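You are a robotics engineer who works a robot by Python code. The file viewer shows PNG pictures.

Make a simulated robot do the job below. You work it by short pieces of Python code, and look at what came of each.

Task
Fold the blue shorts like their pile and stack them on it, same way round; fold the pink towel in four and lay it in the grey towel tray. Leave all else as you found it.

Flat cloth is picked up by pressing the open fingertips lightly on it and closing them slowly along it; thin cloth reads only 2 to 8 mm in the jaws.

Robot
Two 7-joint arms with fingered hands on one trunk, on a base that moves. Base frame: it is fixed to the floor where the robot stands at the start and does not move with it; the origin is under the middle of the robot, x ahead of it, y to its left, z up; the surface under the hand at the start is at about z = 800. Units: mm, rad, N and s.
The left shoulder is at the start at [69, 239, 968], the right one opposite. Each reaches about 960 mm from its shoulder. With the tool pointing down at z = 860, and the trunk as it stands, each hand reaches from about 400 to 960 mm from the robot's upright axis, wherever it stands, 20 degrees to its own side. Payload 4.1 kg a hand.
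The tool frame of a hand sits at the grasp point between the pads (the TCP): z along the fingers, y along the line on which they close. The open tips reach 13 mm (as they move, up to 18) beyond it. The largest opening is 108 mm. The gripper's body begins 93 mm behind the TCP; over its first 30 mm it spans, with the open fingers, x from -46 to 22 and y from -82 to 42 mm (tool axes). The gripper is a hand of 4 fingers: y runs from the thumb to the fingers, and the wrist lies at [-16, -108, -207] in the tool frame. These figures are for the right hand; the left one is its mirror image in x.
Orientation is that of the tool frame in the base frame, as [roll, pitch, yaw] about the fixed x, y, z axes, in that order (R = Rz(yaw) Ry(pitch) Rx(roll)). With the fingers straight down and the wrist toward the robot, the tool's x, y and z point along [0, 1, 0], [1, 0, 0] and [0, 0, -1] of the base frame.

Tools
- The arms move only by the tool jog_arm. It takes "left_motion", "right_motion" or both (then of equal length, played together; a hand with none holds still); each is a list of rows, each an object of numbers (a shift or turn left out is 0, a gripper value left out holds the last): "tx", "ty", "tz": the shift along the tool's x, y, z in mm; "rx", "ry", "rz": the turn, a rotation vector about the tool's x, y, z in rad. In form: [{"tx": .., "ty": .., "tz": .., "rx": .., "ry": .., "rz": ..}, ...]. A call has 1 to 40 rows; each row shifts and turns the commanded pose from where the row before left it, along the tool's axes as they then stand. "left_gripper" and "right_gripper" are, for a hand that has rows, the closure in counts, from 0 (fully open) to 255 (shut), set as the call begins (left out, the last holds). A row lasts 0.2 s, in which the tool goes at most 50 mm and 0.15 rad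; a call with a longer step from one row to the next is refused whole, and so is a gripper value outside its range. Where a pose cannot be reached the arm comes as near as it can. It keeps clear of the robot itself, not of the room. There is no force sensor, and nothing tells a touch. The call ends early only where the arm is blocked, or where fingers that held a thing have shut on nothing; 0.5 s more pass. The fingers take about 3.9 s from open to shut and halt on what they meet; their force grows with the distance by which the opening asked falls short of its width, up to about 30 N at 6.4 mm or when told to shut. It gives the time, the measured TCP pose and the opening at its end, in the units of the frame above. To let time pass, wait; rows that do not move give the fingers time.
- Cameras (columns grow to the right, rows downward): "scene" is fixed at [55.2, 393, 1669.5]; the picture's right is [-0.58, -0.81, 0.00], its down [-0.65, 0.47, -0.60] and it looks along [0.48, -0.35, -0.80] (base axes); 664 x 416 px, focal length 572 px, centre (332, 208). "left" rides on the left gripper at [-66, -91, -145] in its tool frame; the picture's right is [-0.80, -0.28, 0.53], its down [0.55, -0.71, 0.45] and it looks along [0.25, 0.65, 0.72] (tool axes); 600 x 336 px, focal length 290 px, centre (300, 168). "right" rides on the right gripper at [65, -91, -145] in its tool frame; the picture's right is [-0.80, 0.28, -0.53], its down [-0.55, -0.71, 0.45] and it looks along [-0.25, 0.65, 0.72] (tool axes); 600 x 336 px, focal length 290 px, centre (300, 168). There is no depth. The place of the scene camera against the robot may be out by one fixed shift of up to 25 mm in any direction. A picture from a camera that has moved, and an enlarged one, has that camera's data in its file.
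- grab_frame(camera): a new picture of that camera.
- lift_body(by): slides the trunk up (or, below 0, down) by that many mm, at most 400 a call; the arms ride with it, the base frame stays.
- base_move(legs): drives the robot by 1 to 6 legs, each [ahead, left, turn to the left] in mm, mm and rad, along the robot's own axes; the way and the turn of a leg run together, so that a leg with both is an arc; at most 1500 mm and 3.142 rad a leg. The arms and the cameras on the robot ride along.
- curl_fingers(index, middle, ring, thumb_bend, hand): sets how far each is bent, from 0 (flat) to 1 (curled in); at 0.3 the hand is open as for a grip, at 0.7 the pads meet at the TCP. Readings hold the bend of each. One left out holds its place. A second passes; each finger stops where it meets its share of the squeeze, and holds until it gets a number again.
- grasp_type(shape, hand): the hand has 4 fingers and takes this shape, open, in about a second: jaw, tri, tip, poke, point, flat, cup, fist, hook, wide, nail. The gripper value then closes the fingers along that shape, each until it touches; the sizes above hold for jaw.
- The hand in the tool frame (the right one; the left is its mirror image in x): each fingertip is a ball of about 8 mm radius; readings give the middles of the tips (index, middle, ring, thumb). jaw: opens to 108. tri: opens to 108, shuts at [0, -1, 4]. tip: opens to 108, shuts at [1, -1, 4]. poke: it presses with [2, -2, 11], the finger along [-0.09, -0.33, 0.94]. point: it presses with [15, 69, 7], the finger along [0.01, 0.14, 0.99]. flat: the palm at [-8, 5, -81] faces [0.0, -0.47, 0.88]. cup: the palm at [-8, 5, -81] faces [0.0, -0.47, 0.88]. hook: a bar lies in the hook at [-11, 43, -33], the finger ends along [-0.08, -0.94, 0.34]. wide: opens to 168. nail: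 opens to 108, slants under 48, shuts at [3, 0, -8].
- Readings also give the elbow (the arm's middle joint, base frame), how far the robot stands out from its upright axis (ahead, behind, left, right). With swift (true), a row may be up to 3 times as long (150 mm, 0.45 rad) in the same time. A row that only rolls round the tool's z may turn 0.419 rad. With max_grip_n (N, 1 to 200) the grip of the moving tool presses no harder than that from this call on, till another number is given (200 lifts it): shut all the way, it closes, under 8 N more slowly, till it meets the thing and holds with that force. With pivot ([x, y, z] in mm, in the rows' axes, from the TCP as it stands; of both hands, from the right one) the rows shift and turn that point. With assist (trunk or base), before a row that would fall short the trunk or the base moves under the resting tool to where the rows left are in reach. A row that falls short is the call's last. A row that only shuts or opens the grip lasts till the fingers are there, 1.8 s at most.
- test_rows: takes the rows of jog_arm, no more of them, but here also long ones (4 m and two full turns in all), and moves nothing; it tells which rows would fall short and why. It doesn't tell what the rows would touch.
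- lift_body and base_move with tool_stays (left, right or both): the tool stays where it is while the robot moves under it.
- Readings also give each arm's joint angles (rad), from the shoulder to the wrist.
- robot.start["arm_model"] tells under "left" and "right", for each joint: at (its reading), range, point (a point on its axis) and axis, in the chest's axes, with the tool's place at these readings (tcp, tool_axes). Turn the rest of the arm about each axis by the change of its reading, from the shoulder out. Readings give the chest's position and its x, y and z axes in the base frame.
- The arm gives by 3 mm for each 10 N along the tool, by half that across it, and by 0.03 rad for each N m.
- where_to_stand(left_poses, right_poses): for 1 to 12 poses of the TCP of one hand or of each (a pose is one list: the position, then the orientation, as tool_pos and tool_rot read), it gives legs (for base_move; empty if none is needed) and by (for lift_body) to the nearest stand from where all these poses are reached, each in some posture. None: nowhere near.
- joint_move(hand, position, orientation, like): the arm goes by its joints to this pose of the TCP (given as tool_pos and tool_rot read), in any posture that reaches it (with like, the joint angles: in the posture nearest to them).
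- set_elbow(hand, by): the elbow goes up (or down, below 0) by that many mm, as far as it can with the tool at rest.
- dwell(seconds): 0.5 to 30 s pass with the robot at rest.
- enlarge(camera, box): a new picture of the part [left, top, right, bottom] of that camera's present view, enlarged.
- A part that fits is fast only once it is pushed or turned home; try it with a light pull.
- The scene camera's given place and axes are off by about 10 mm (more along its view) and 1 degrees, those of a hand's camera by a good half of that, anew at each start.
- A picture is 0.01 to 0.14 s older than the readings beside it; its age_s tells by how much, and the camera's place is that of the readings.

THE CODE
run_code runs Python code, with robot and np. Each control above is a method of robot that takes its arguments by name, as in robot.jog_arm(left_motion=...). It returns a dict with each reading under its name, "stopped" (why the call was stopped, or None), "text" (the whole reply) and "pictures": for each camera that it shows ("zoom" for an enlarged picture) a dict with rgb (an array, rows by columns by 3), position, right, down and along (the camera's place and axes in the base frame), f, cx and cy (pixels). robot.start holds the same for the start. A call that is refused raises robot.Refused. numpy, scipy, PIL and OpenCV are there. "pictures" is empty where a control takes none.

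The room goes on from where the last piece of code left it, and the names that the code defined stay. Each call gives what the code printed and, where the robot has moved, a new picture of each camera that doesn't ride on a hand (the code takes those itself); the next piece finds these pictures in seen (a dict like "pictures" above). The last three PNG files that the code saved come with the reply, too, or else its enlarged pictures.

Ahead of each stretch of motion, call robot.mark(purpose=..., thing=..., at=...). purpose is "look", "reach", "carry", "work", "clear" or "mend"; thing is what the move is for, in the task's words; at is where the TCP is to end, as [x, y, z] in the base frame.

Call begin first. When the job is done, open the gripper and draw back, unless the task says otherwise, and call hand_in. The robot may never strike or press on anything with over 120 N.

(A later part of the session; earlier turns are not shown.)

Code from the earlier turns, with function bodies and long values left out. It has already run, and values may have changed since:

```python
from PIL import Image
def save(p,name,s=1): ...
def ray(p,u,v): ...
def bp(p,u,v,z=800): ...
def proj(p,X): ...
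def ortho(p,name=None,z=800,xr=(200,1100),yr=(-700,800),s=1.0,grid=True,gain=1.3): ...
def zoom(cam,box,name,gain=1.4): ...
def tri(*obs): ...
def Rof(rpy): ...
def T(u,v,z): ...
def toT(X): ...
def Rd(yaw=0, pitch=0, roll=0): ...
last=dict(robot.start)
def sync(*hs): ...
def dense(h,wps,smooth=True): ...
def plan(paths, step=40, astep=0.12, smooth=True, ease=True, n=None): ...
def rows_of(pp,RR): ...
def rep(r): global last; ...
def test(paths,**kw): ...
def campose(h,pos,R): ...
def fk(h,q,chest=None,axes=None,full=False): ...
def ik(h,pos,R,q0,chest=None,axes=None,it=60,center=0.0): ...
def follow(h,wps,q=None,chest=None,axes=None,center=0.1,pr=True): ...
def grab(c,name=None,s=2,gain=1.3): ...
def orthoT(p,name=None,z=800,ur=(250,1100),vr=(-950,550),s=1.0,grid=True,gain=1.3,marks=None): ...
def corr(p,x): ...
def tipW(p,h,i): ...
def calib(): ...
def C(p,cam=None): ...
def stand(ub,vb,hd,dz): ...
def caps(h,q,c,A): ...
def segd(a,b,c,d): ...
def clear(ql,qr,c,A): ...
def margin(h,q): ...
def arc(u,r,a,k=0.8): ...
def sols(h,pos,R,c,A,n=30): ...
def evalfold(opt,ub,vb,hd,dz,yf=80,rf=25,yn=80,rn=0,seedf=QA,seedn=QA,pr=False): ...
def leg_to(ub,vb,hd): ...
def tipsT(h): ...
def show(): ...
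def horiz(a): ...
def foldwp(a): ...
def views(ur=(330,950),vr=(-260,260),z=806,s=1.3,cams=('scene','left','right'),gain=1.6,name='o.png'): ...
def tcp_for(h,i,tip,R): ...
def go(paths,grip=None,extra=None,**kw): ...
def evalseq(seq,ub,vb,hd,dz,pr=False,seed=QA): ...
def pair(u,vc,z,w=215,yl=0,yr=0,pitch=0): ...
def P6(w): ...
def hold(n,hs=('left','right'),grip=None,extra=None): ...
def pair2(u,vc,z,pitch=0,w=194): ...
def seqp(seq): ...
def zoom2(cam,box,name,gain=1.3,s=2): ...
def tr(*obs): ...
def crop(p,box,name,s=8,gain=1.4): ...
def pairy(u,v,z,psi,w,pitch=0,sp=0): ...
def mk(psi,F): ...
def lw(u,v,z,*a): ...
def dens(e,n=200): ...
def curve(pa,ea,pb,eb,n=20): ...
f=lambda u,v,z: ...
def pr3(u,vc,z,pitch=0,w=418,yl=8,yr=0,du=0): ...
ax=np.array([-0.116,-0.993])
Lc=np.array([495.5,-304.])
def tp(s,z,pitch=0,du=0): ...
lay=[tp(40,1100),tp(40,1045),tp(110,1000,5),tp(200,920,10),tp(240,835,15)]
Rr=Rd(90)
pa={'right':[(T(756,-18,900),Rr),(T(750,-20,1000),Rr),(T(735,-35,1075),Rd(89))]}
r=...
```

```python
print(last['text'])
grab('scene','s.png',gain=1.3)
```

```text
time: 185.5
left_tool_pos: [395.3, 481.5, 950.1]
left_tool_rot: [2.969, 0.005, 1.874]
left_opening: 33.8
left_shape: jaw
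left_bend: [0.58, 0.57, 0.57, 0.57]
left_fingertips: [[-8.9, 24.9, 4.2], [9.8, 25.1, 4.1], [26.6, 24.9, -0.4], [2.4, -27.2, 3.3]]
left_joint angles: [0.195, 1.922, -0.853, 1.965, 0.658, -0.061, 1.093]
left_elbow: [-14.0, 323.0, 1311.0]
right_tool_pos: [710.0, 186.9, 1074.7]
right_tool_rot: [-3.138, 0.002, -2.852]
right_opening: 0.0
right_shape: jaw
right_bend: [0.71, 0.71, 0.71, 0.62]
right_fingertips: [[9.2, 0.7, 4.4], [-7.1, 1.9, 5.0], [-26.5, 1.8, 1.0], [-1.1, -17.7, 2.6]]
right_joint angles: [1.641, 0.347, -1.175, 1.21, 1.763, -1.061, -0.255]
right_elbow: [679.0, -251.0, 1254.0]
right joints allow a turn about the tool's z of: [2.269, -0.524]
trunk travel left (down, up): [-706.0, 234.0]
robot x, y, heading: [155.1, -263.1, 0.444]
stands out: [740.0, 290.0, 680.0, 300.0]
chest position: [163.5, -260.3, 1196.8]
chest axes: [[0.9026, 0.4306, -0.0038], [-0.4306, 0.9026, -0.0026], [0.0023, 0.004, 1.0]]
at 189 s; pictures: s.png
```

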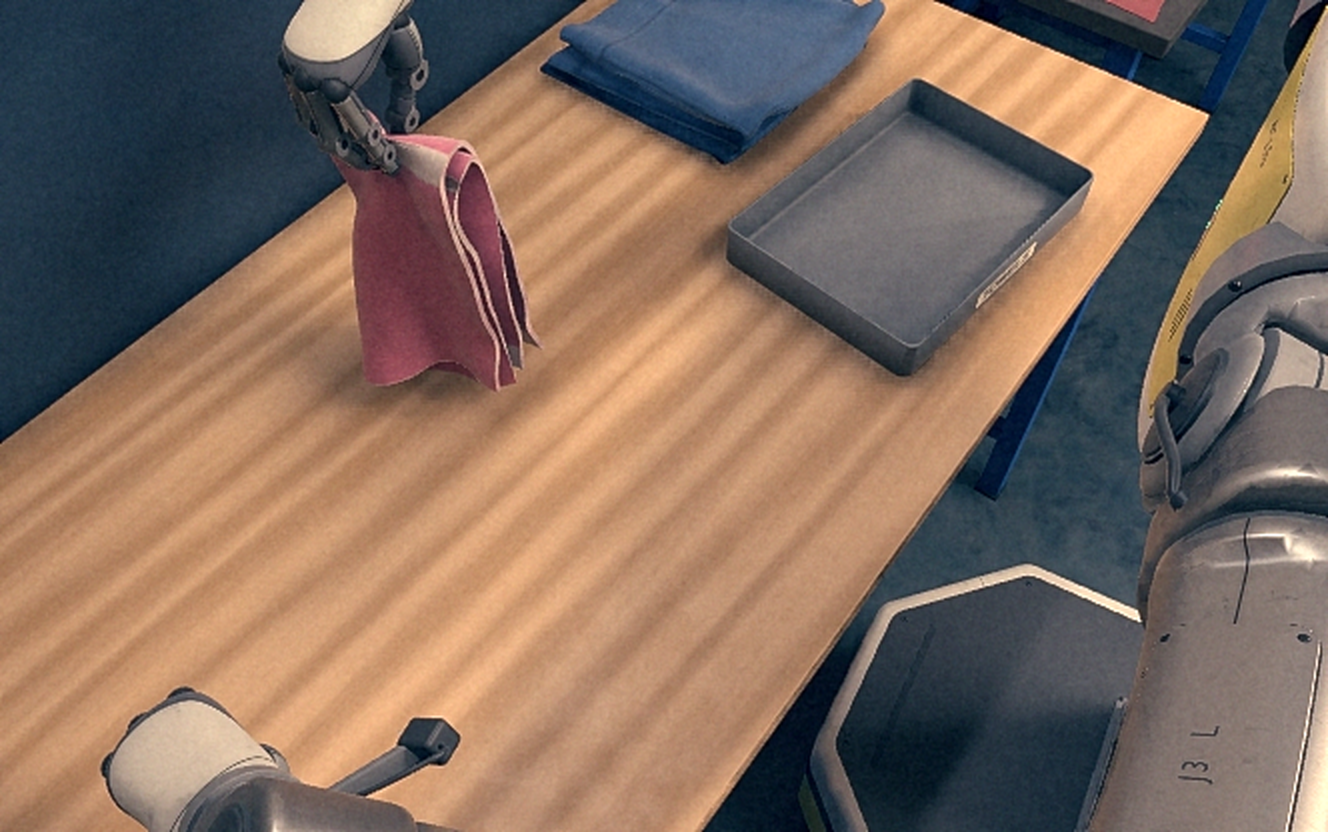

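```python
print([ (toT(p).round().tolist()) for p,R in lay])
q0=np.array(last['right_joint angles'])
def ev(ub,vb,hd,dz,path):
    c,A=stand(ub,vb,hd,dz); q=q0.copy(); out=[]
    for p,R in path:
        q,e,ae=ik('right',p,R,q,c,A,center=0.1); out.append((round(e,1),round(ae,3),round(float(margin('right',q)),2),round(float(q[3]),2)))
    return out,q.round(2)
for st in [(0,-300,-10),(-30,-300,0),(-10,-200,0),(0,-300,0),(20,-300,-10),(0,-260,-5),(30,-300,-20)]:
    print(st,ev(*st,230,lay))
```

```text
[[491.0, -344.0, 1100.0], [491.0, -344.0, 1045.0], [483.0, -413.0, 1000.0], [472.0, -503.0, 920.0], [468.0, -542.0, 835.0]]
(0, -300, -10) ([(np.float64(0.0), 0.0, 0.37, 2.14), (np.float64(0.0), 0.0, 0.34, 2.17), (np.float64(0.0), 0.0, 0.27, 2.24), (np.float64(0.0), 0.0, 0.32, 2.19), (np.float64(0.0), 0.0, 0.48, 2.03)], array([ 0.79,  1.14, -1.06,  2.03,  1.95, -0.75, -0.97]))
(-30, -300, 0) ([(np.float64(0.0), 0.0, 0.32, 2.19), (np.float64(0.0), 0.0, 0.29, 2.22), (np.float64(0.0), 0.0, 0.23, 2.28), (np.float64(0.0), 0.0, 0.3, 2.22), (np.float64(0.0), 0.0, 0.47, 2.04)], array([ 0.67,  1.33, -1.  ,  2.04,  2.07, -0.67, -1.06]))
(-10, -200, 0) ([(np.float64(0.0), 0.0, 0.24, 2.27), (np.float64(0.0), 0.0, 0.21, 2.3), (np.float64(0.0), 0.0, 0.23, 2.29), (np.float64(0.0), 0.0, 0.39, 2.12), (np.float64(0.0), 0.0, 0.52, 1.91)], array([ 0.53,  1.46, -0.86,  1.91,  2.34, -0.84, -1.39]))
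(0, -300, 0) ([(np.float64(0.0), 0.0, 0.22, 2.29), (np.float64(0.0), 0.0, 0.19, 2.32), (np.float64(0.0), 0.0, 0.13, 2.38), (np.float64(0.0), 0.0, 0.2, 2.31), (np.float64(0.0), 0.0, 0.38, 2.14)], array([ 0.67,  1.39, -1.06,  2.14,  2.07, -0.59, -1.06]))
(20, -300, -10) ([(np.float64(0.0), 0.0, 0.3, 2.21), (np.float64(0.0), 0.0, 0.27, 2.24), (np.float64(0.0), 0.0, 0.2, 2.31), (np.float64(0.0), 0.0, 0.26, 2.26), (np.float64(0.0), 0.0, 0.42, 2.1)], array([ 0.79,  1.19, -1.1 ,  2.1 ,  1.94, -0.7 , -0.96]))
(0, -260, -5) ([(np.float64(0.0), 0.0, 0.28, 2.24), (np.float64(0.0), 0.0, 0.25, 2.27), (np.float64(0.0), 0.0, 0.21, 2.3), (np.float64(0.0), 0.0, 0.31, 2.21), (np.float64(0.0), 0.0, 0.49, 2.02)], array([ 0.67,  1.31, -0.97,  2.02,  2.11, -0.76, -1.14]))
(30, -300, -20) ([(np.float64(0.0), 0.0, 0.42, 2.1), (np.float64(0.0), 0.0, 0.39, 2.12), (np.float64(0.0), 0.0, 0.32, 2.2), (np.float64(0.0), 0.0, 0.36, 2.15), (np.float64(0.0), 0.0, 0.51, 2.0)], array([ 0.88,  0.96, -1.11,  2.  ,  1.89, -0.83, -0.93]))
at 189 s; pictures: none, as the robot has not moved
```

```python
robot.mark(purpose='carry',thing='pink towel',at=[float(x) for x in tp(55,1100)[0]])
r=robot.base_move(legs=[leg_to(0,-300,-10)]); rep(r); sync()
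print(r['text'][:200])
p=toT(np.array(last['right_tool_pos']))
path=[(T(p[0]-25,p[1]-10,1108),Rd(73)),(T(560,-325,1112),Rd(80)),tp(55,1100)]
test({'right':path+lay[1:]},step=35)
grab('scene','s.png',gain=1.3)
```

```text
t 191.4 stopped: None base [98.4, -290.2, 0.127] chest z [103.0, -283.9, 1196.8]
  left T [633.8 165.7 950. ] err [ 113.8 -174.3    0. ] 0.32 open 33.8 elbowT [ 208.  275. 1311.] q [ 0.2   1.92 -0.85  1.96  0.66 -0.06  1.09]
  right T [ 718.3 -257.1 1074.5] err [ -16.7 -222.1   -0.5] 0.322 open 0.0 elbowT [ 437. -594. 1254.] q [ 1.64  0.35 -1.18  1.21  1.76 -1.06 -0.25]
time: 191.4
left_tool_pos: [554.6, 348.6, 950.0]
left_tool_rot: [2.969, 0.005, 1.556]
left_opening: 33.8
left_shape: jaw
left_bend: [0.58, 0.57, 0.57, 0.57]
left_fingertips: [[-8.9, 24.9, 4.2], [9.8, 
rows 19 every row is in reach
right fingertips at the last pose, as now bent (base frame): [[600.0, -376.0, 830.0], [616.0, -372.0, 830.0], [636.0, -369.0, 834.0], [614.0, -393.0, 827.0]]
at 192 s; pictures: scene, s.png
```

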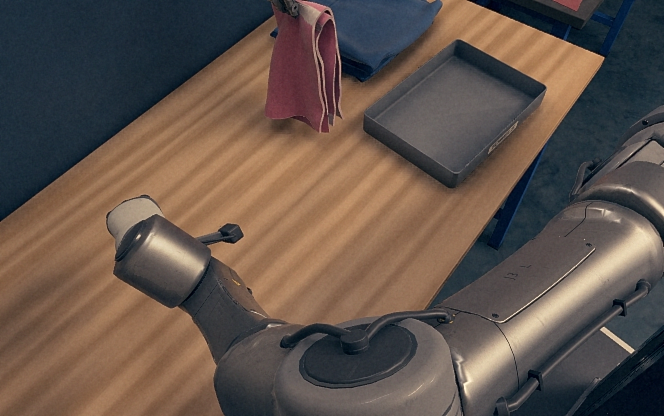

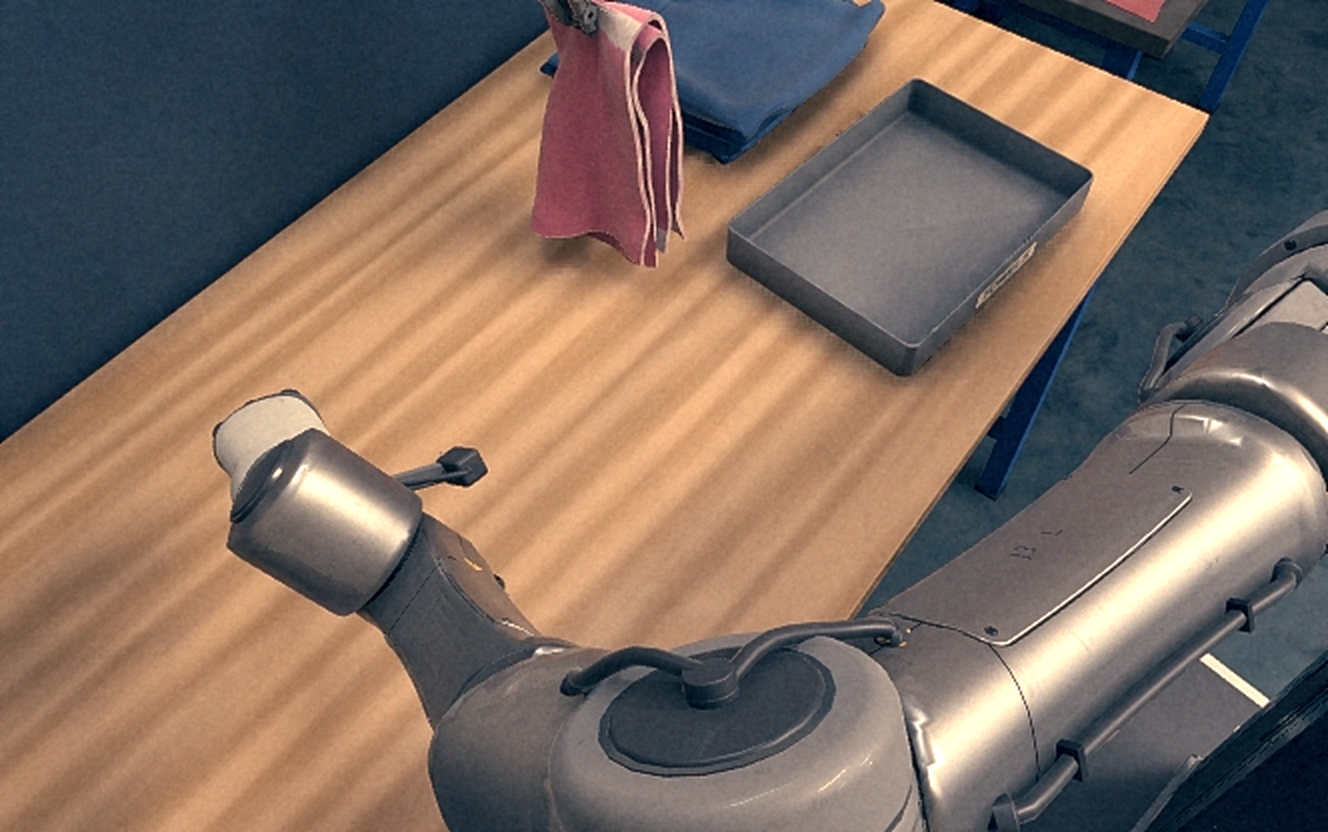

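```python
robot.mark(purpose='carry',thing='pink towel',at=[float(x) for x in tp(55,1100)[0]])
r=go({'right':path},step=28)
ps=zoom2('scene',[330,0,560,200],'z1.png',gain=1.5)
pl=grab('left','l.png',gain=1.5); pl['cam']='left'
pr=grab('right','r.png',gain=1.5); pr['cam']='right'
```

```text
t 195.3 stopped: None base [98.4, -290.1, 0.127] chest z [102.2, -285.1, 1196.8]
  left T [632.8 165.8 949.9] err [-0.9  0.1 -0.1] 0.002 open 33.8 elbowT [ 208.  275. 1310.] q [ 0.2   1.92 -0.86  1.96  0.66 -0.06  1.09]
  right T [ 488.8 -358.9 1099.5] err [-0.3 -0.3 -0.5] 0.006 open 0.0 elbowT [ 355. -786. 1270.] q [ 1.52  0.88 -1.09  2.19  1.78 -1.01  0.01]
at 198 s; pictures: scene, z1.png, l.png, r.png
```

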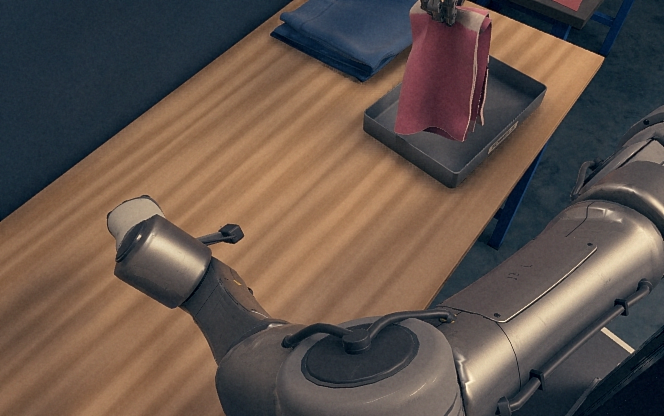

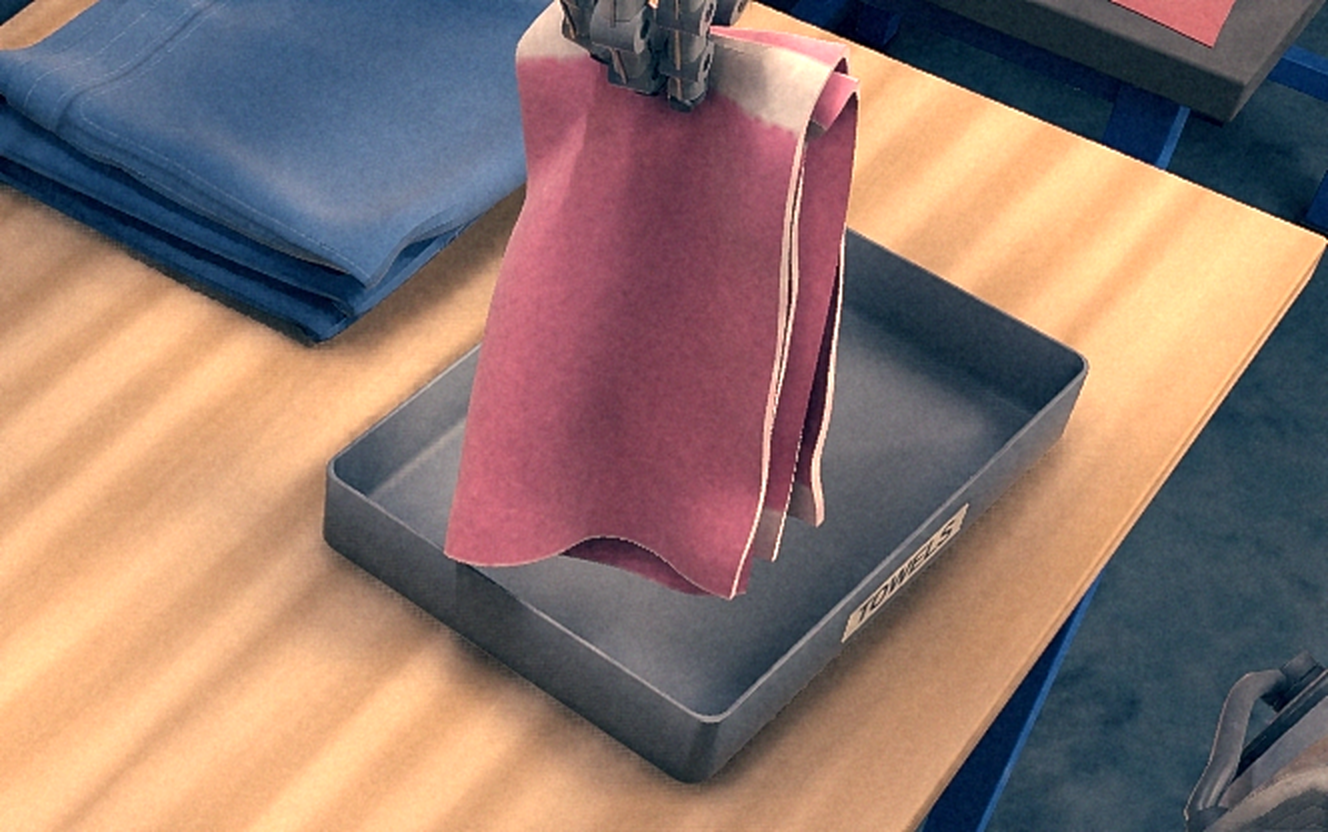

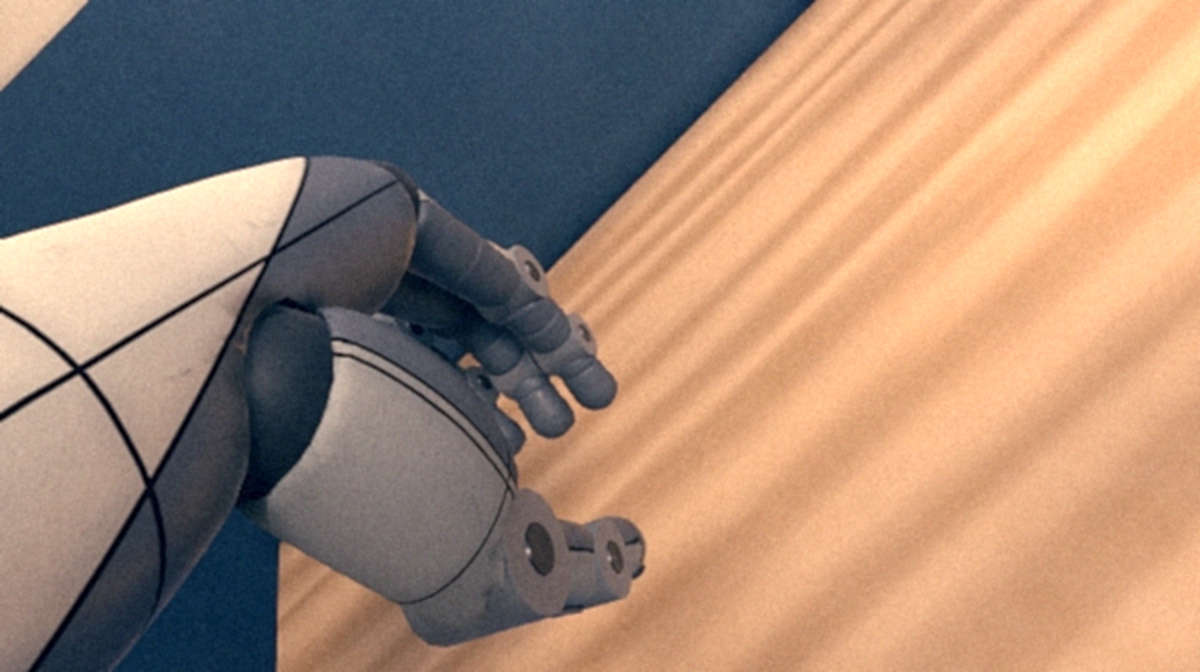

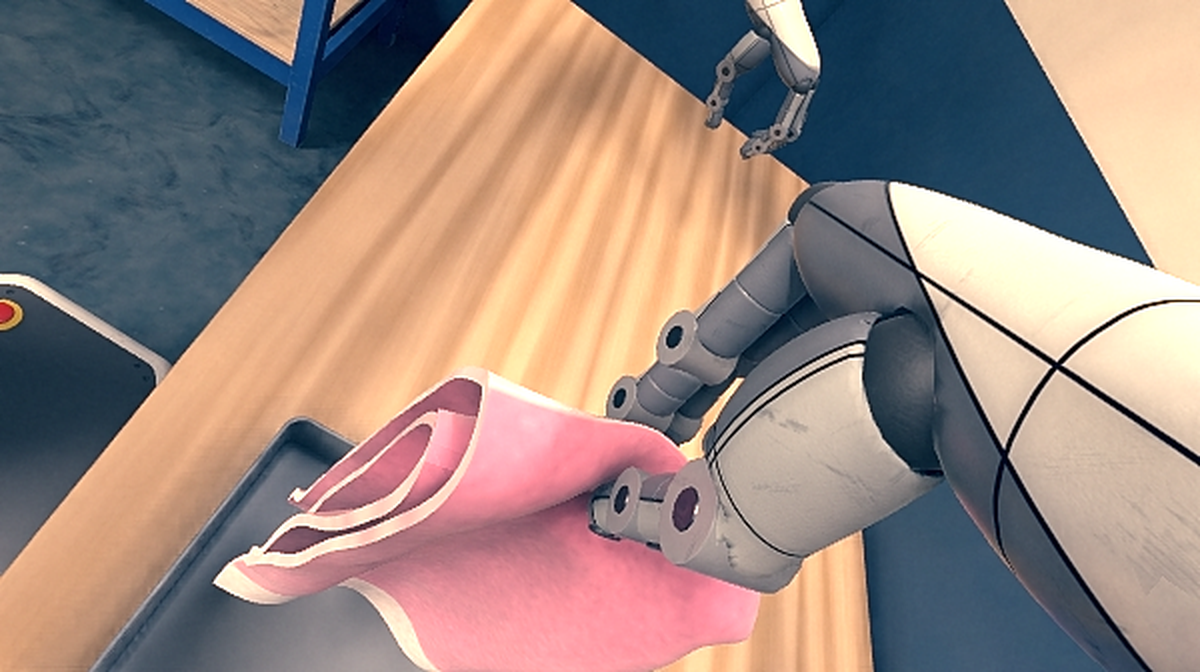

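```python
print(tr((ps,735,597),(pr,292,495)))
print(tr((ps,775,558),(pr,252,552)))
print(tr((ps,820,523),(pr,217,580)))
print(tr((ps,843,60),(pr,482,372)))
```

```text
(array([ 405.8, -346.4,  871.2]), [1.0, 1.0])
(array([ 402.7, -380.1,  869.1]), [1.7, 1.7])
(array([ 394.1, -399.3,  881.3]), [1.0, 1.0])
(array([ 430.3, -371.1, 1122.9]), [1.6, 1.6])
at 198 s; pictures: none, as the robot has not moved
```

```python
ay=np.array([-ax[1],ax[0]])
def tc(x): d=np.array(x[:2])-Lc; return np.round([d@ax,d@ay,x[2]],0)
print('ay',ay)
for x in [(405.8,-346.4,871),(402.7,-380,869),(394,-399,881),(430,-371,1123)]: print(tc(x))
for z in (865,875,885): print('far',tc(toT(bp(C(ps),447/2,552/2,z))))
for nm,(a,b) in dict(FL=(330,465),NL=(712,722),NR=(1088,362)).items(): print(nm,tc(toT(bp(C(ps),a/2,b/2,853))))
print('tcp',tc(toT(np.array(last['right_tool_pos']))))
```

```text
ay [ 0.993 -0.116]
[ 53. -84. 871.]
[ 86. -83. 869.]
[106. -90. 881.]
[  74.  -57. 1123.]
far [-10.  30. 865.]
far [-18.  24. 875.]
far [-26.  19. 885.]
FL [  5. 111. 853.]
NL [   2. -111.  853.]
NR [ 315. -112.  853.]
tcp [  55.   -0. 1100.]
at 198 s; pictures: none, as the robot has not moved
```

```python
for (a,b) in [(217,580),(290,600),(350,585),(400,620),(430,670)]:
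    print((a,b),[tc(toT(bp(C(pr),a/2,b/2,z))) for z in (865,885)])
for (a,b) in [(447,552),(520,565),(600,538),(660,560),(735,597),(620,568),(690,590)]:
    print((a,b),[tc(toT(bp(C(ps),a/2,b/2,z))) for z in (860,875)])
du=12
p1=[tp(-20,1103,0,du),tp(-70,1090,0,du),tp(-70,1052,0,du),tp(-10,1040,3,du),tp(70,1015,8,du)]
p2=[tp(135,965,12,du),tp(185,905,15,du),tp(225,860,15,du),tp(245,838,15,du)]
test({'right':p1+p2},step=30)
```

```text
(217, 580) [array([105., -91., 865.]), array([107., -90., 885.])]
(290, 600) [array([ 99., -54., 865.]), array([102., -55., 885.])]
(350, 585) [array([ 80., -30., 865.]), array([ 84., -32., 885.])]
(400, 620) [array([ 85.,   5., 865.]), array([ 88.,   1., 885.])]
(430, 670) [array([101.,  34., 865.]), array([104.,  29., 885.])]
(447, 552) [array([ -6.,  32., 860.]), array([-18.,  24., 875.])]
(520, 565) [array([ 11.,   3., 860.]), array([ -1.,  -4., 875.])]
(600, 538) [array([ 49., -13., 860.]), array([ 36., -20., 875.])]
(660, 560) [array([ 57., -41., 860.]), array([ 44., -47., 875.])]
(735, 597) [array([ 62., -79., 860.]), array([ 49., -85., 875.])]
(620, 568) [array([ 41., -31., 860.]), array([ 28., -37., 875.])]
(690, 590) [array([ 52., -62., 860.]), array([ 39., -68., 875.])]
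rows 20 every row is in reach
right fingertips at the last pose, as now bent (base frame): [[613.0, -378.0, 834.0], [629.0, -374.0, 833.0], [648.0, -371.0, 837.0], [626.0, -394.0, 830.0]]
at 199 s; pictures: scene
```

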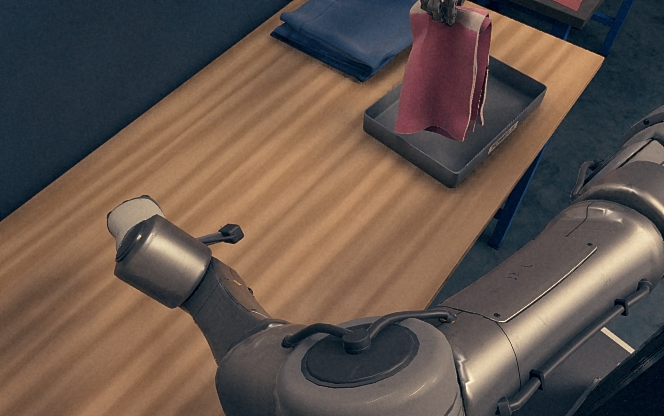

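```python
p1=[tp(-25,1103,0,du),tp(-78,1088,0,du),tp(-72,1052,0,du),tp(-10,1038,3,du),tp(70,1012,8,du)]
robot.mark(purpose='carry',thing='pink towel',at=[float(x) for x in p2[-1][0]])
r=go({'right':p1},step=20)
ps=zoom2('scene',[330,0,560,200],'z1.png',gain=1.5)
pr=grab('right','r.png',gain=1.3); pr['cam']='right'
```

```text
t 203.5 stopped: None base [98.4, -290.1, 0.127] chest z [102.3, -285.2, 1196.5]
  left T [633.  165.8 949.8] err [-0.8  0.1 -0.2] 0.002 open 33.8 elbowT [ 208.  275. 1310.] q [ 0.2   1.92 -0.86  1.96  0.66 -0.06  1.09]
  right T [ 499.6 -373.9 1012. ] err [ 0.2 -0.4  0. ] 0.005 open 0.0 elbowT [ 334. -815. 1204.] q [ 1.32  0.92 -1.18  2.21  1.63 -0.81 -0.12]
at 204 s; pictures: scene, z1.png, r.png
```

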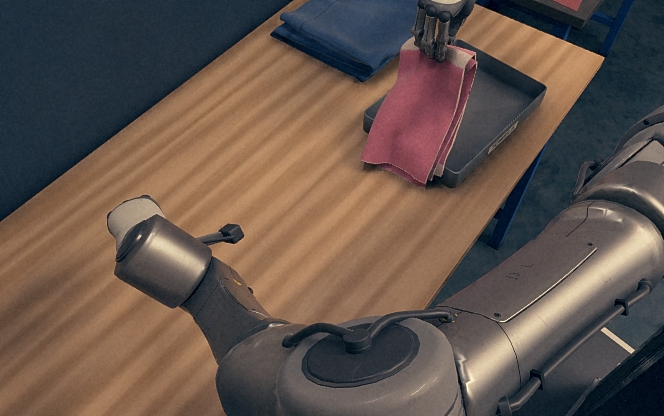

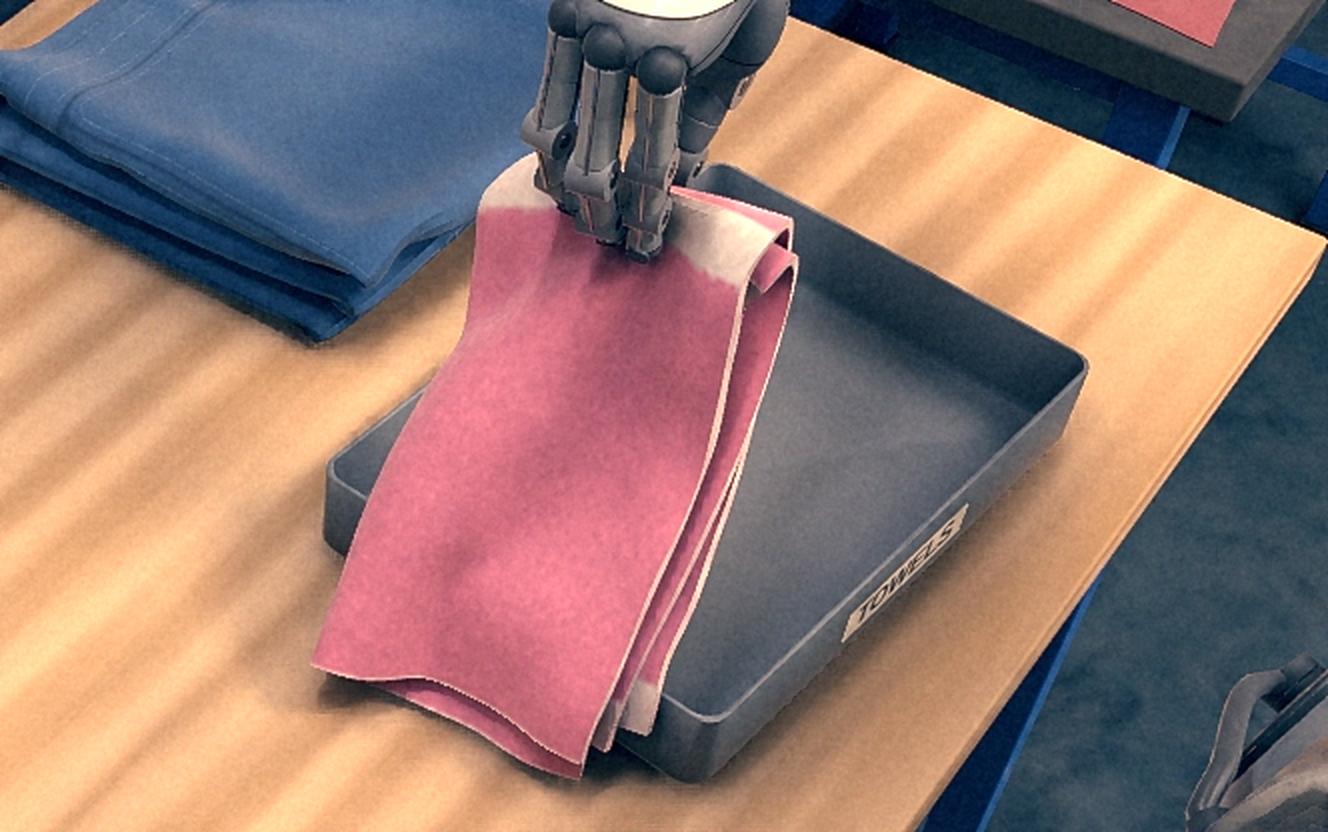

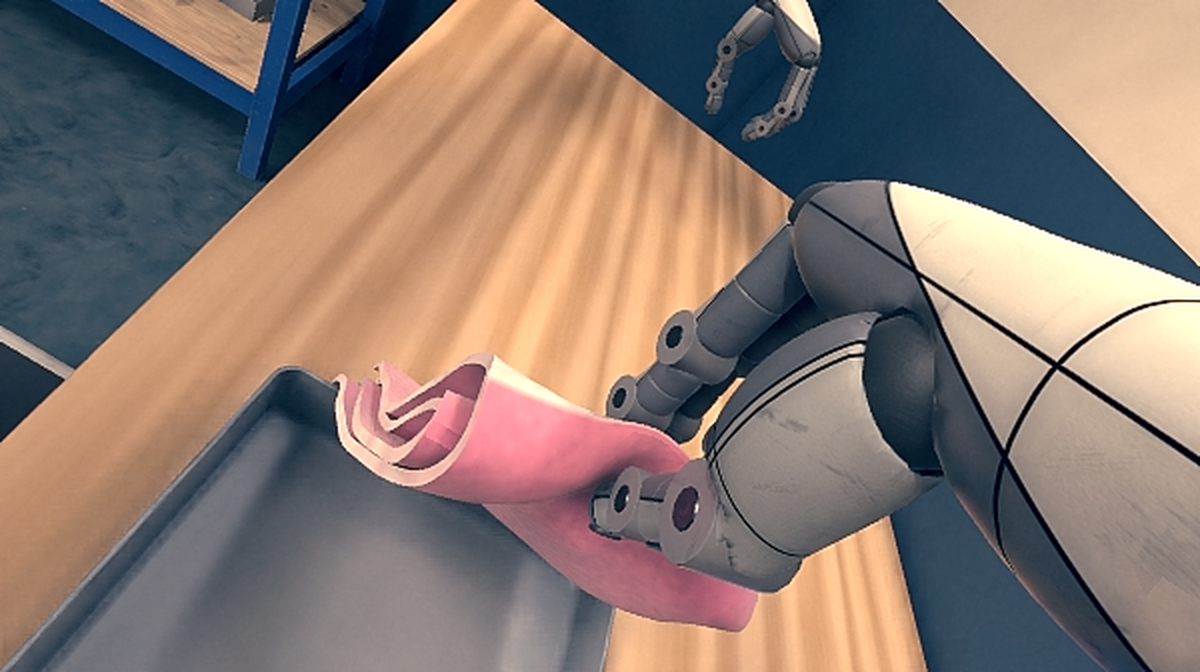

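```python
du=10
p2=[tp(135,978,12,du),tp(188,922,15,du),tp(228,875,15,du),tp(245,852,15,du)]
robot.mark(purpose='carry',thing='pink towel',at=[float(x) for x in p2[-1][0]])
r=go({'right':p2},step=18)
ps=zoom2('scene',[330,0,560,200],'z1.png',gain=1.5)
pr=grab('right','r.png',gain=1.3); pr['cam']='right'
```

```text
t 208.1 stopped: None base [98.4, -290.1, 0.127] chest z [102.1, -286.0, 1197.4]
  left T [632.6 165.4 949.9] err [-1.1 -0.3 -0.1] 0.003 open 33.8 elbowT [ 209.  276. 1310.] q [ 0.2   1.92 -0.86  1.96  0.66 -0.06  1.09]
  right T [ 478.1 -547.3  851.1] err [ 1.   0.  -0.9] 0.004 open 0.0 elbowT [ 204. -896. 1123.] q [ 0.84  1.16 -1.08  2.04  1.99 -0.75 -0.97]
at 208 s; pictures: scene, z1.png, r.png
```

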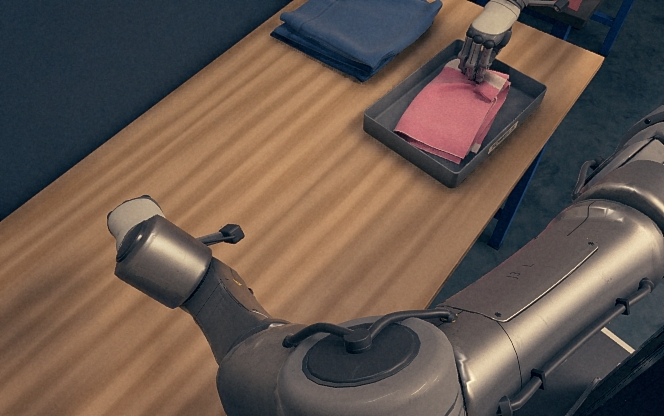

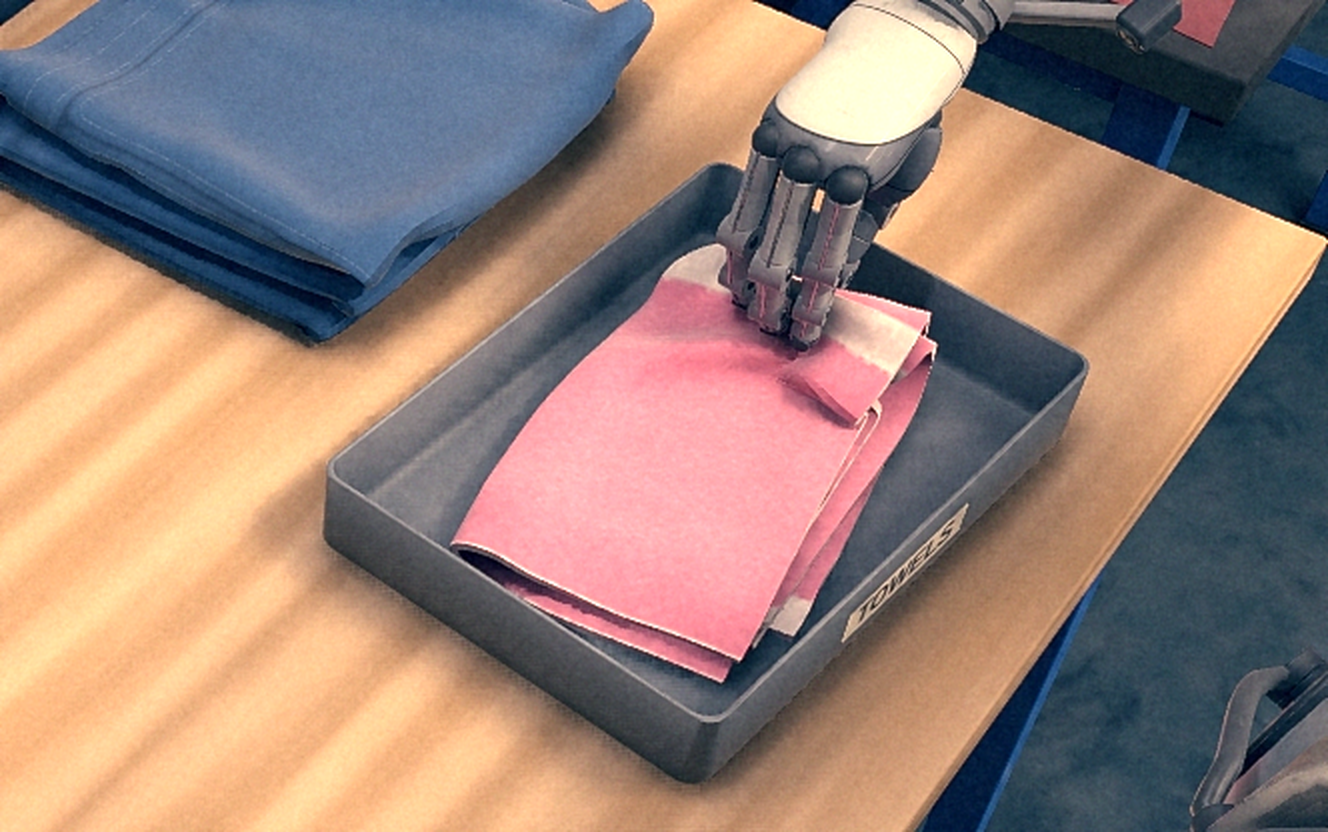

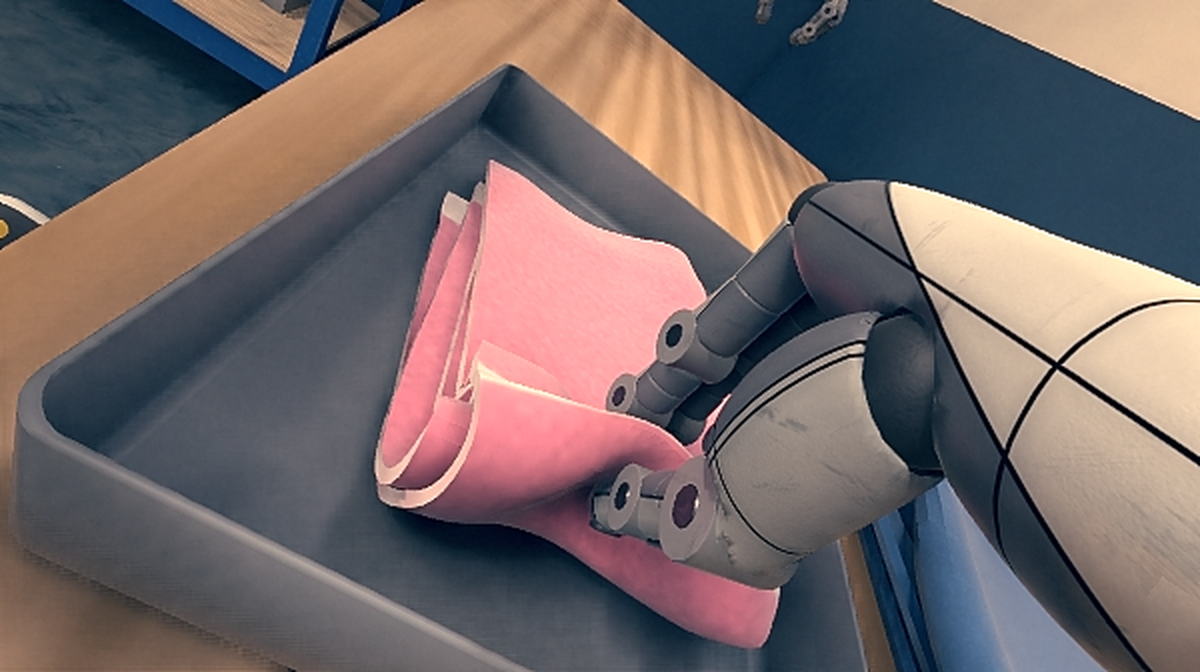

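```python
print('top near',tc(tr((ps,741,660),(pr,491,160))[0]))
print('bottom near',tc(tr((ps,790,636),(pr,446,192))[0]))
for nm,(a,b,z) in dict(top_near=(741,660,820),l2=(724,681,814),l3=(768,628,810),l4=(790,636,806),topfar=(451,545,830)).items(): print(nm,tc(toT(bp(C(ps),a/2,b/2,z))))
print('crest',tc(tr((ps,926,315),(pr,478,400))[0]))
print('rim NR',tc(tr((ps,1088,362),(pr,25,405))[0]), 'rim NL',tc(tr((ps,712,722),(pr,508,66))[0]))
P=np.array(last['right_tool_pos']);Rr=Rof(last['right_tool_rot'])
for nm,(a,b) in dict(j1=(622,495),j1o=(622,540),j2=(682,510),j2o=(682,562),base=(775,592),heel=(900,530)).items():
    o,d=ray(C(pr),a/2,b/2); o=Rr.T@(o-P); d=Rr.T@d
    print(nm,[(o+d*(x-o[0])/d[0]).round() for x in (12,0,-10)])
print(last['right_fingertips'])
```

```text
top near [ 67. -88. 820.]
bottom near [104. -94. 809.]
top_near [ 67. -88. 820.]
l2 [ 56. -88. 814.]
l3 [100. -82. 810.]
l4 [107. -91. 806.]
topfar [ 23.  49. 830.]
crest [274. -43. 866.]
rim NR [ 317. -111.  851.] rim NL [   5. -112.  848.]
j1 [array([ 12., -29., -24.]), array([  0., -16.,  -1.]), array([-10.,  -5.,  19.])]
j1o [array([ 12., -43., -31.]), array([  0., -32.,  -9.]), array([-10., -24.,  10.])]
j2 [array([ 12., -41., -52.]), array([  0., -30., -34.]), array([-10., -21., -19.])]
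j2o [array([ 12., -53., -56.]), array([  0., -44., -39.]), array([-10., -37., -24.])]
base [array([ 12., -62., -81.]), array([  0., -55., -68.]), array([-10., -49., -58.])]
heel [array([  12.,  -56., -102.]), array([  0., -48., -93.]), array([-10., -42., -86.])]
[[9.3, 2.1, 4.1], [-7.9, 2.8, 5.2], [-26.5, 1.8, 1.0], [0.0, -17.0, 3.3]]
at 208 s; pictures: none, as the robot has not moved
```

```python
def tq(s,z,pitch=0,w=0,yaw=83.4):
    x=Lc+ax*s+ay*w; return (T(x[0],x[1],z),Rd(yaw,pitch))
pa=[tq(205,925,12,10,82),tq(135,1020,6,12,80),tq(85,1092,0,15,78),tq(-20,1105,0,17,78),tq(-80,1088,0,17,78),tq(-72,1052,0,17,78),tq(-10,1038,10,14,77),tq(70,1012,22,5,76)]
pb=[tq(135,972,35,-6,74),tq(182,918,43,-15,73),tq(208,882,45,-19,73)]
pc=[tq(228,862,45,-20,73)]
pd=[tq(255,890,45,-20,73),tq(285,960,35,-20,73)]
r=test({'right':pa+pb+pc+pd},step=40)
c,A=np.array(last['chest position']),np.array(last['chest axes']).T
q=np.array(last['right_joint angles'])
for p,R in pa+pb+pc+pd:
    q,e,ae=ik('right',p,R,q,c,A,center=0.1); pts=fk('right',q,c,A,True)[2]
    print(round(e,1),round(float(margin('right',q)),2),q.round(2),'elbow',toT(pts[3]).round(),'wrist',toT(pts[5]).round())
```

```text
rows 26 every row is in reach
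right fingertips at the last pose, as now bent (base frame): [[589.0, -421.0, 957.0], [606.0, -419.0, 956.0], [625.0, -422.0, 960.0], [599.0, -437.0, 947.0]]
0.0 0.33 [ 1.    1.17 -1.1   2.18  1.85 -0.75 -0.62] elbow [ 230. -891. 1161.] wrist [ 477. -658. 1105.]
0.0 0.26 [ 1.27  1.06 -1.11  2.25  1.71 -0.86 -0.18] elbow [ 293. -855. 1212.] wrist [ 485. -569. 1215.]
0.0 0.33 [ 1.48  0.94 -1.09  2.19  1.74 -1.01  0.04] elbow [ 341. -805. 1263.] wrist [ 494. -499. 1299.]
0.0 0.46 [ 1.59  0.68 -1.14  2.05  1.64 -1.01  0.2 ] elbow [ 398. -719. 1273.] wrist [ 508. -395. 1312.]
0.0 0.56 [ 1.61  0.53 -1.19  1.95  1.56 -0.99  0.26] elbow [ 421. -665. 1264.] wrist [ 515. -336. 1295.]
0.0 0.53 [ 1.55  0.54 -1.23  1.98  1.48 -0.96  0.26] elbow [ 420. -674. 1240.] wrist [ 514. -344. 1259.]
0.0 0.34 [ 1.37  0.74 -1.19  2.17  1.38 -0.81  0.23] elbow [ 378. -761. 1199.] wrist [ 494. -438. 1223.]
0.0 0.21 [ 1.13  1.   -1.14  2.3   1.41 -0.56  0.02] elbow [ 294. -849. 1160.] wrist [ 465. -551. 1163.]
0.0 0.21 [ 0.88  1.17 -1.05  2.31  1.87 -0.33 -0.59] elbow [ 209. -897. 1135.] wrist [ 432. -641. 1079.]
0.0 0.35 [ 0.44  1.07 -0.65  2.17  2.19 -0.56 -1.1 ] elbow [ 130. -891. 1036.] wrist [ 411. -698.  996.]
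0.0 0.44 [ 0.27  0.97 -0.48  2.07  2.21 -0.74 -1.22] elbow [  94. -871.  988.] wrist [ 403. -726.  952.]
0.0 0.5 [ 0.2   0.91 -0.39  2.01  2.18 -0.85 -1.25] elbow [  77. -857.  965.] wrist [ 400. -746.  932.]
0.0 0.49 [ 0.16  0.92 -0.26  2.03  2.19 -0.94 -1.19] elbow [  65. -860.  968.] wrist [ 396. -773.  960.]
0.0 0.35 [ 0.24  1.1  -0.2   2.16  2.12 -0.95 -0.92] elbow [  75. -898. 1032.] wrist [ 397. -788. 1067.]
at 208 s; pictures: scene
```

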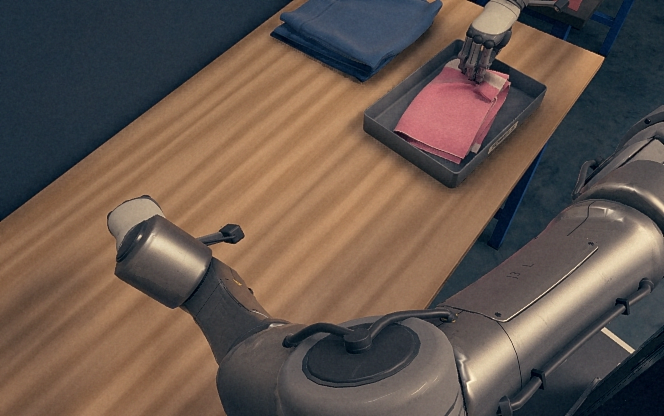

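```python
from PIL import ImageDraw
ims=[]
for cam in ['scene','right']:
    p=robot.start['pictures'][cam]; p['cam']=cam
    im=Image.fromarray(np.clip(np.asarray(p['rgb']).astype(float)*1.6,0,255).astype(np.uint8)).resize((p['rgb'].shape[1]*2,p['rgb'].shape[0]*2),Image.LANCZOS)
    d=ImageDraw.Draw(im)
    for X in [(77,-857,965),(77,-857,0),(77,-857,400),(240,-800,950),(400,-746,932),(400,-746,801)]:
        uv=proj(C(p),T(*X)); print(cam,X,np.round(uv))
        d.ellipse([uv[0]*2-5,uv[1]*2-5,uv[0]*2+5,uv[1]*2+5],outline='yellow')
    im.save(cam+'0.png')
```

```text
scene (77, -857, 965) [750.  29.]
scene (77, -857, 0) [573. 273.]
scene (77, -857, 400) [625. 202.]
scene (240, -800, 950) [653.  19.]
scene (400, -746, 932) [564.  10.]
scene (400, -746, 801) [544.  60.]
right (77, -857, 965) [1027.  996.]
right (77, -857, 0) [343. 522.]
right (77, -857, 400) [453. 598.]
right (240, -800, 950) [820. 682.]
right (400, -746, 932) [688. 485.]
right (400, -746, 801) [575. 459.]
at 208 s; pictures: scene0.png, right0.png
```

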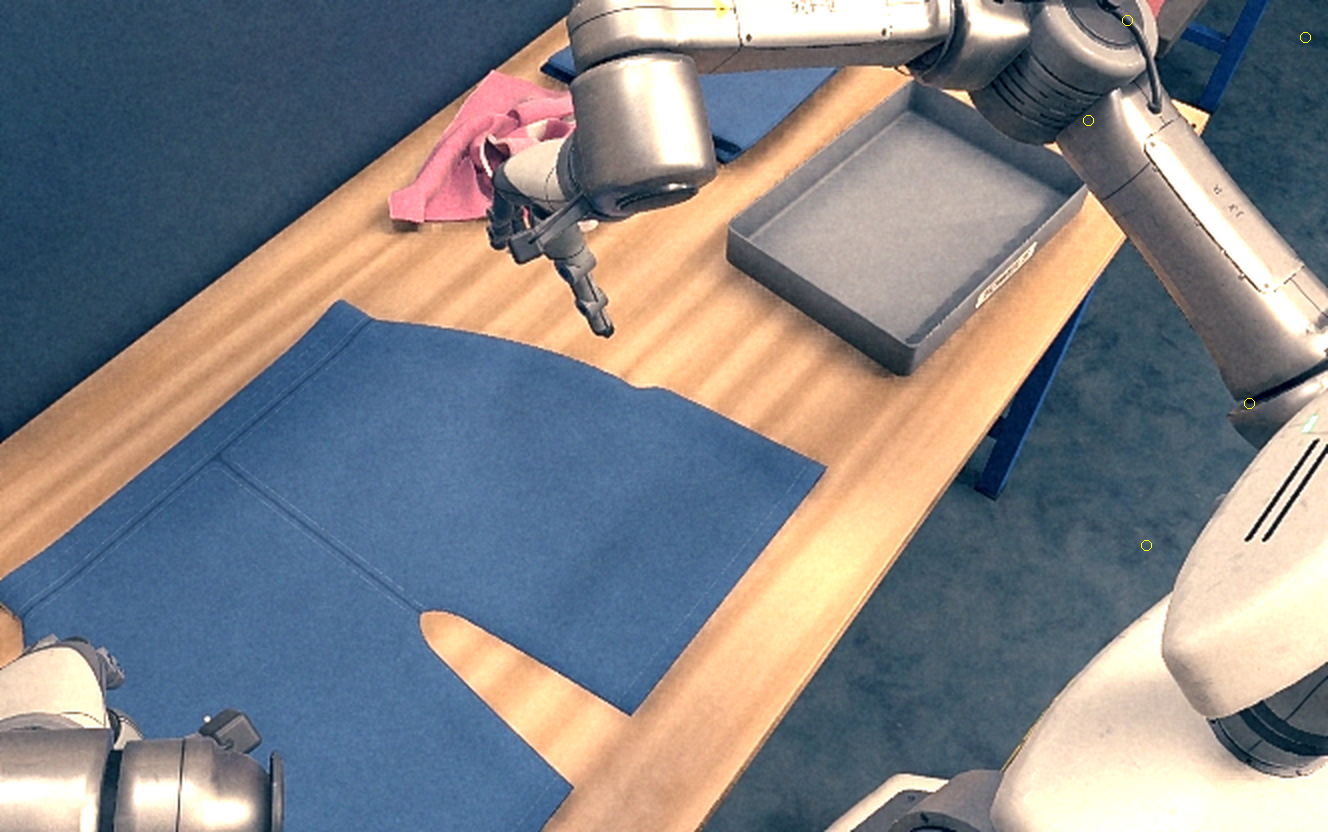

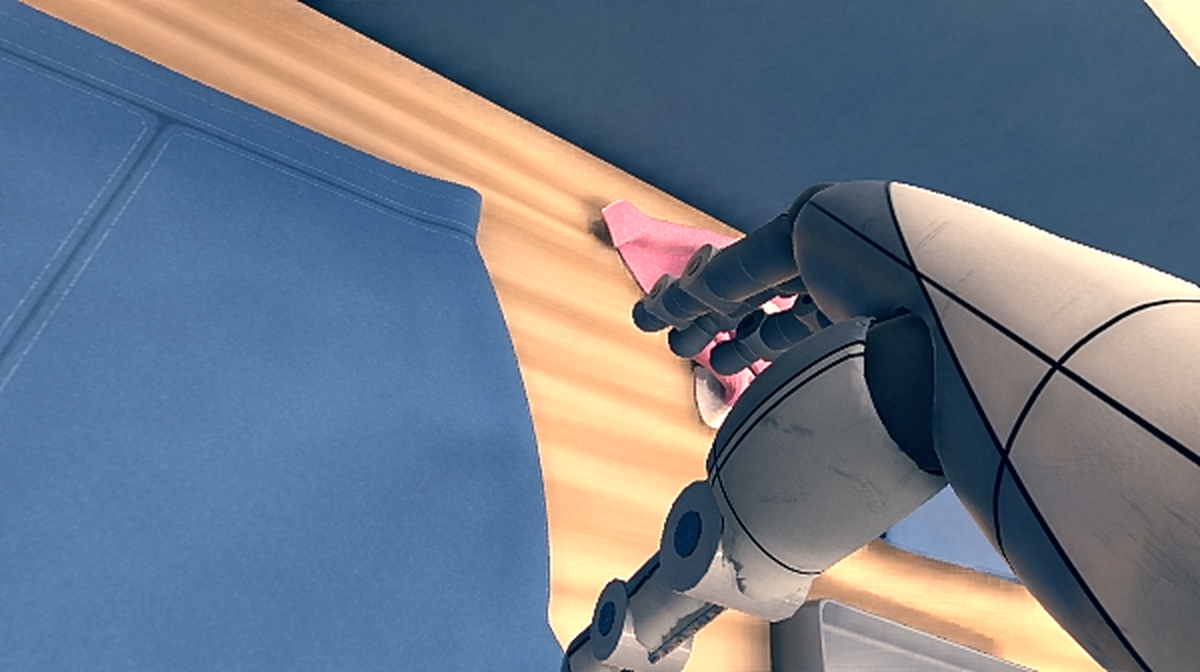

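```python
robot.mark(purpose='mend',thing='pink towel',at=[float(x) for x in pb[-1][0]])
r=go({'right':pa},step=26)
if not r.get('bad'):
    zoom2('scene',[330,0,560,200],'z0.png',gain=1.5)
```

```text
t 213.9 stopped: None base [98.4, -290.1, 0.127] chest z [102.3, -285.2, 1196.9]
  left T [632.9 165.9 949.6] err [-0.9  0.2 -0.4] 0.002 open 33.8 elbowT [ 209.  276. 1310.] q [ 0.2   1.92 -0.86  1.96  0.66 -0.06  1.09]
  right T [ 492.8 -373.7 1011.3] err [ 0.5  0.4 -0.7] 0.004 open 0.0 elbowT [ 293. -851. 1172.] q [ 1.16  1.02 -1.18  2.32  1.4  -0.52  0.02]
at 214 s; pictures: scene, z0.png
```

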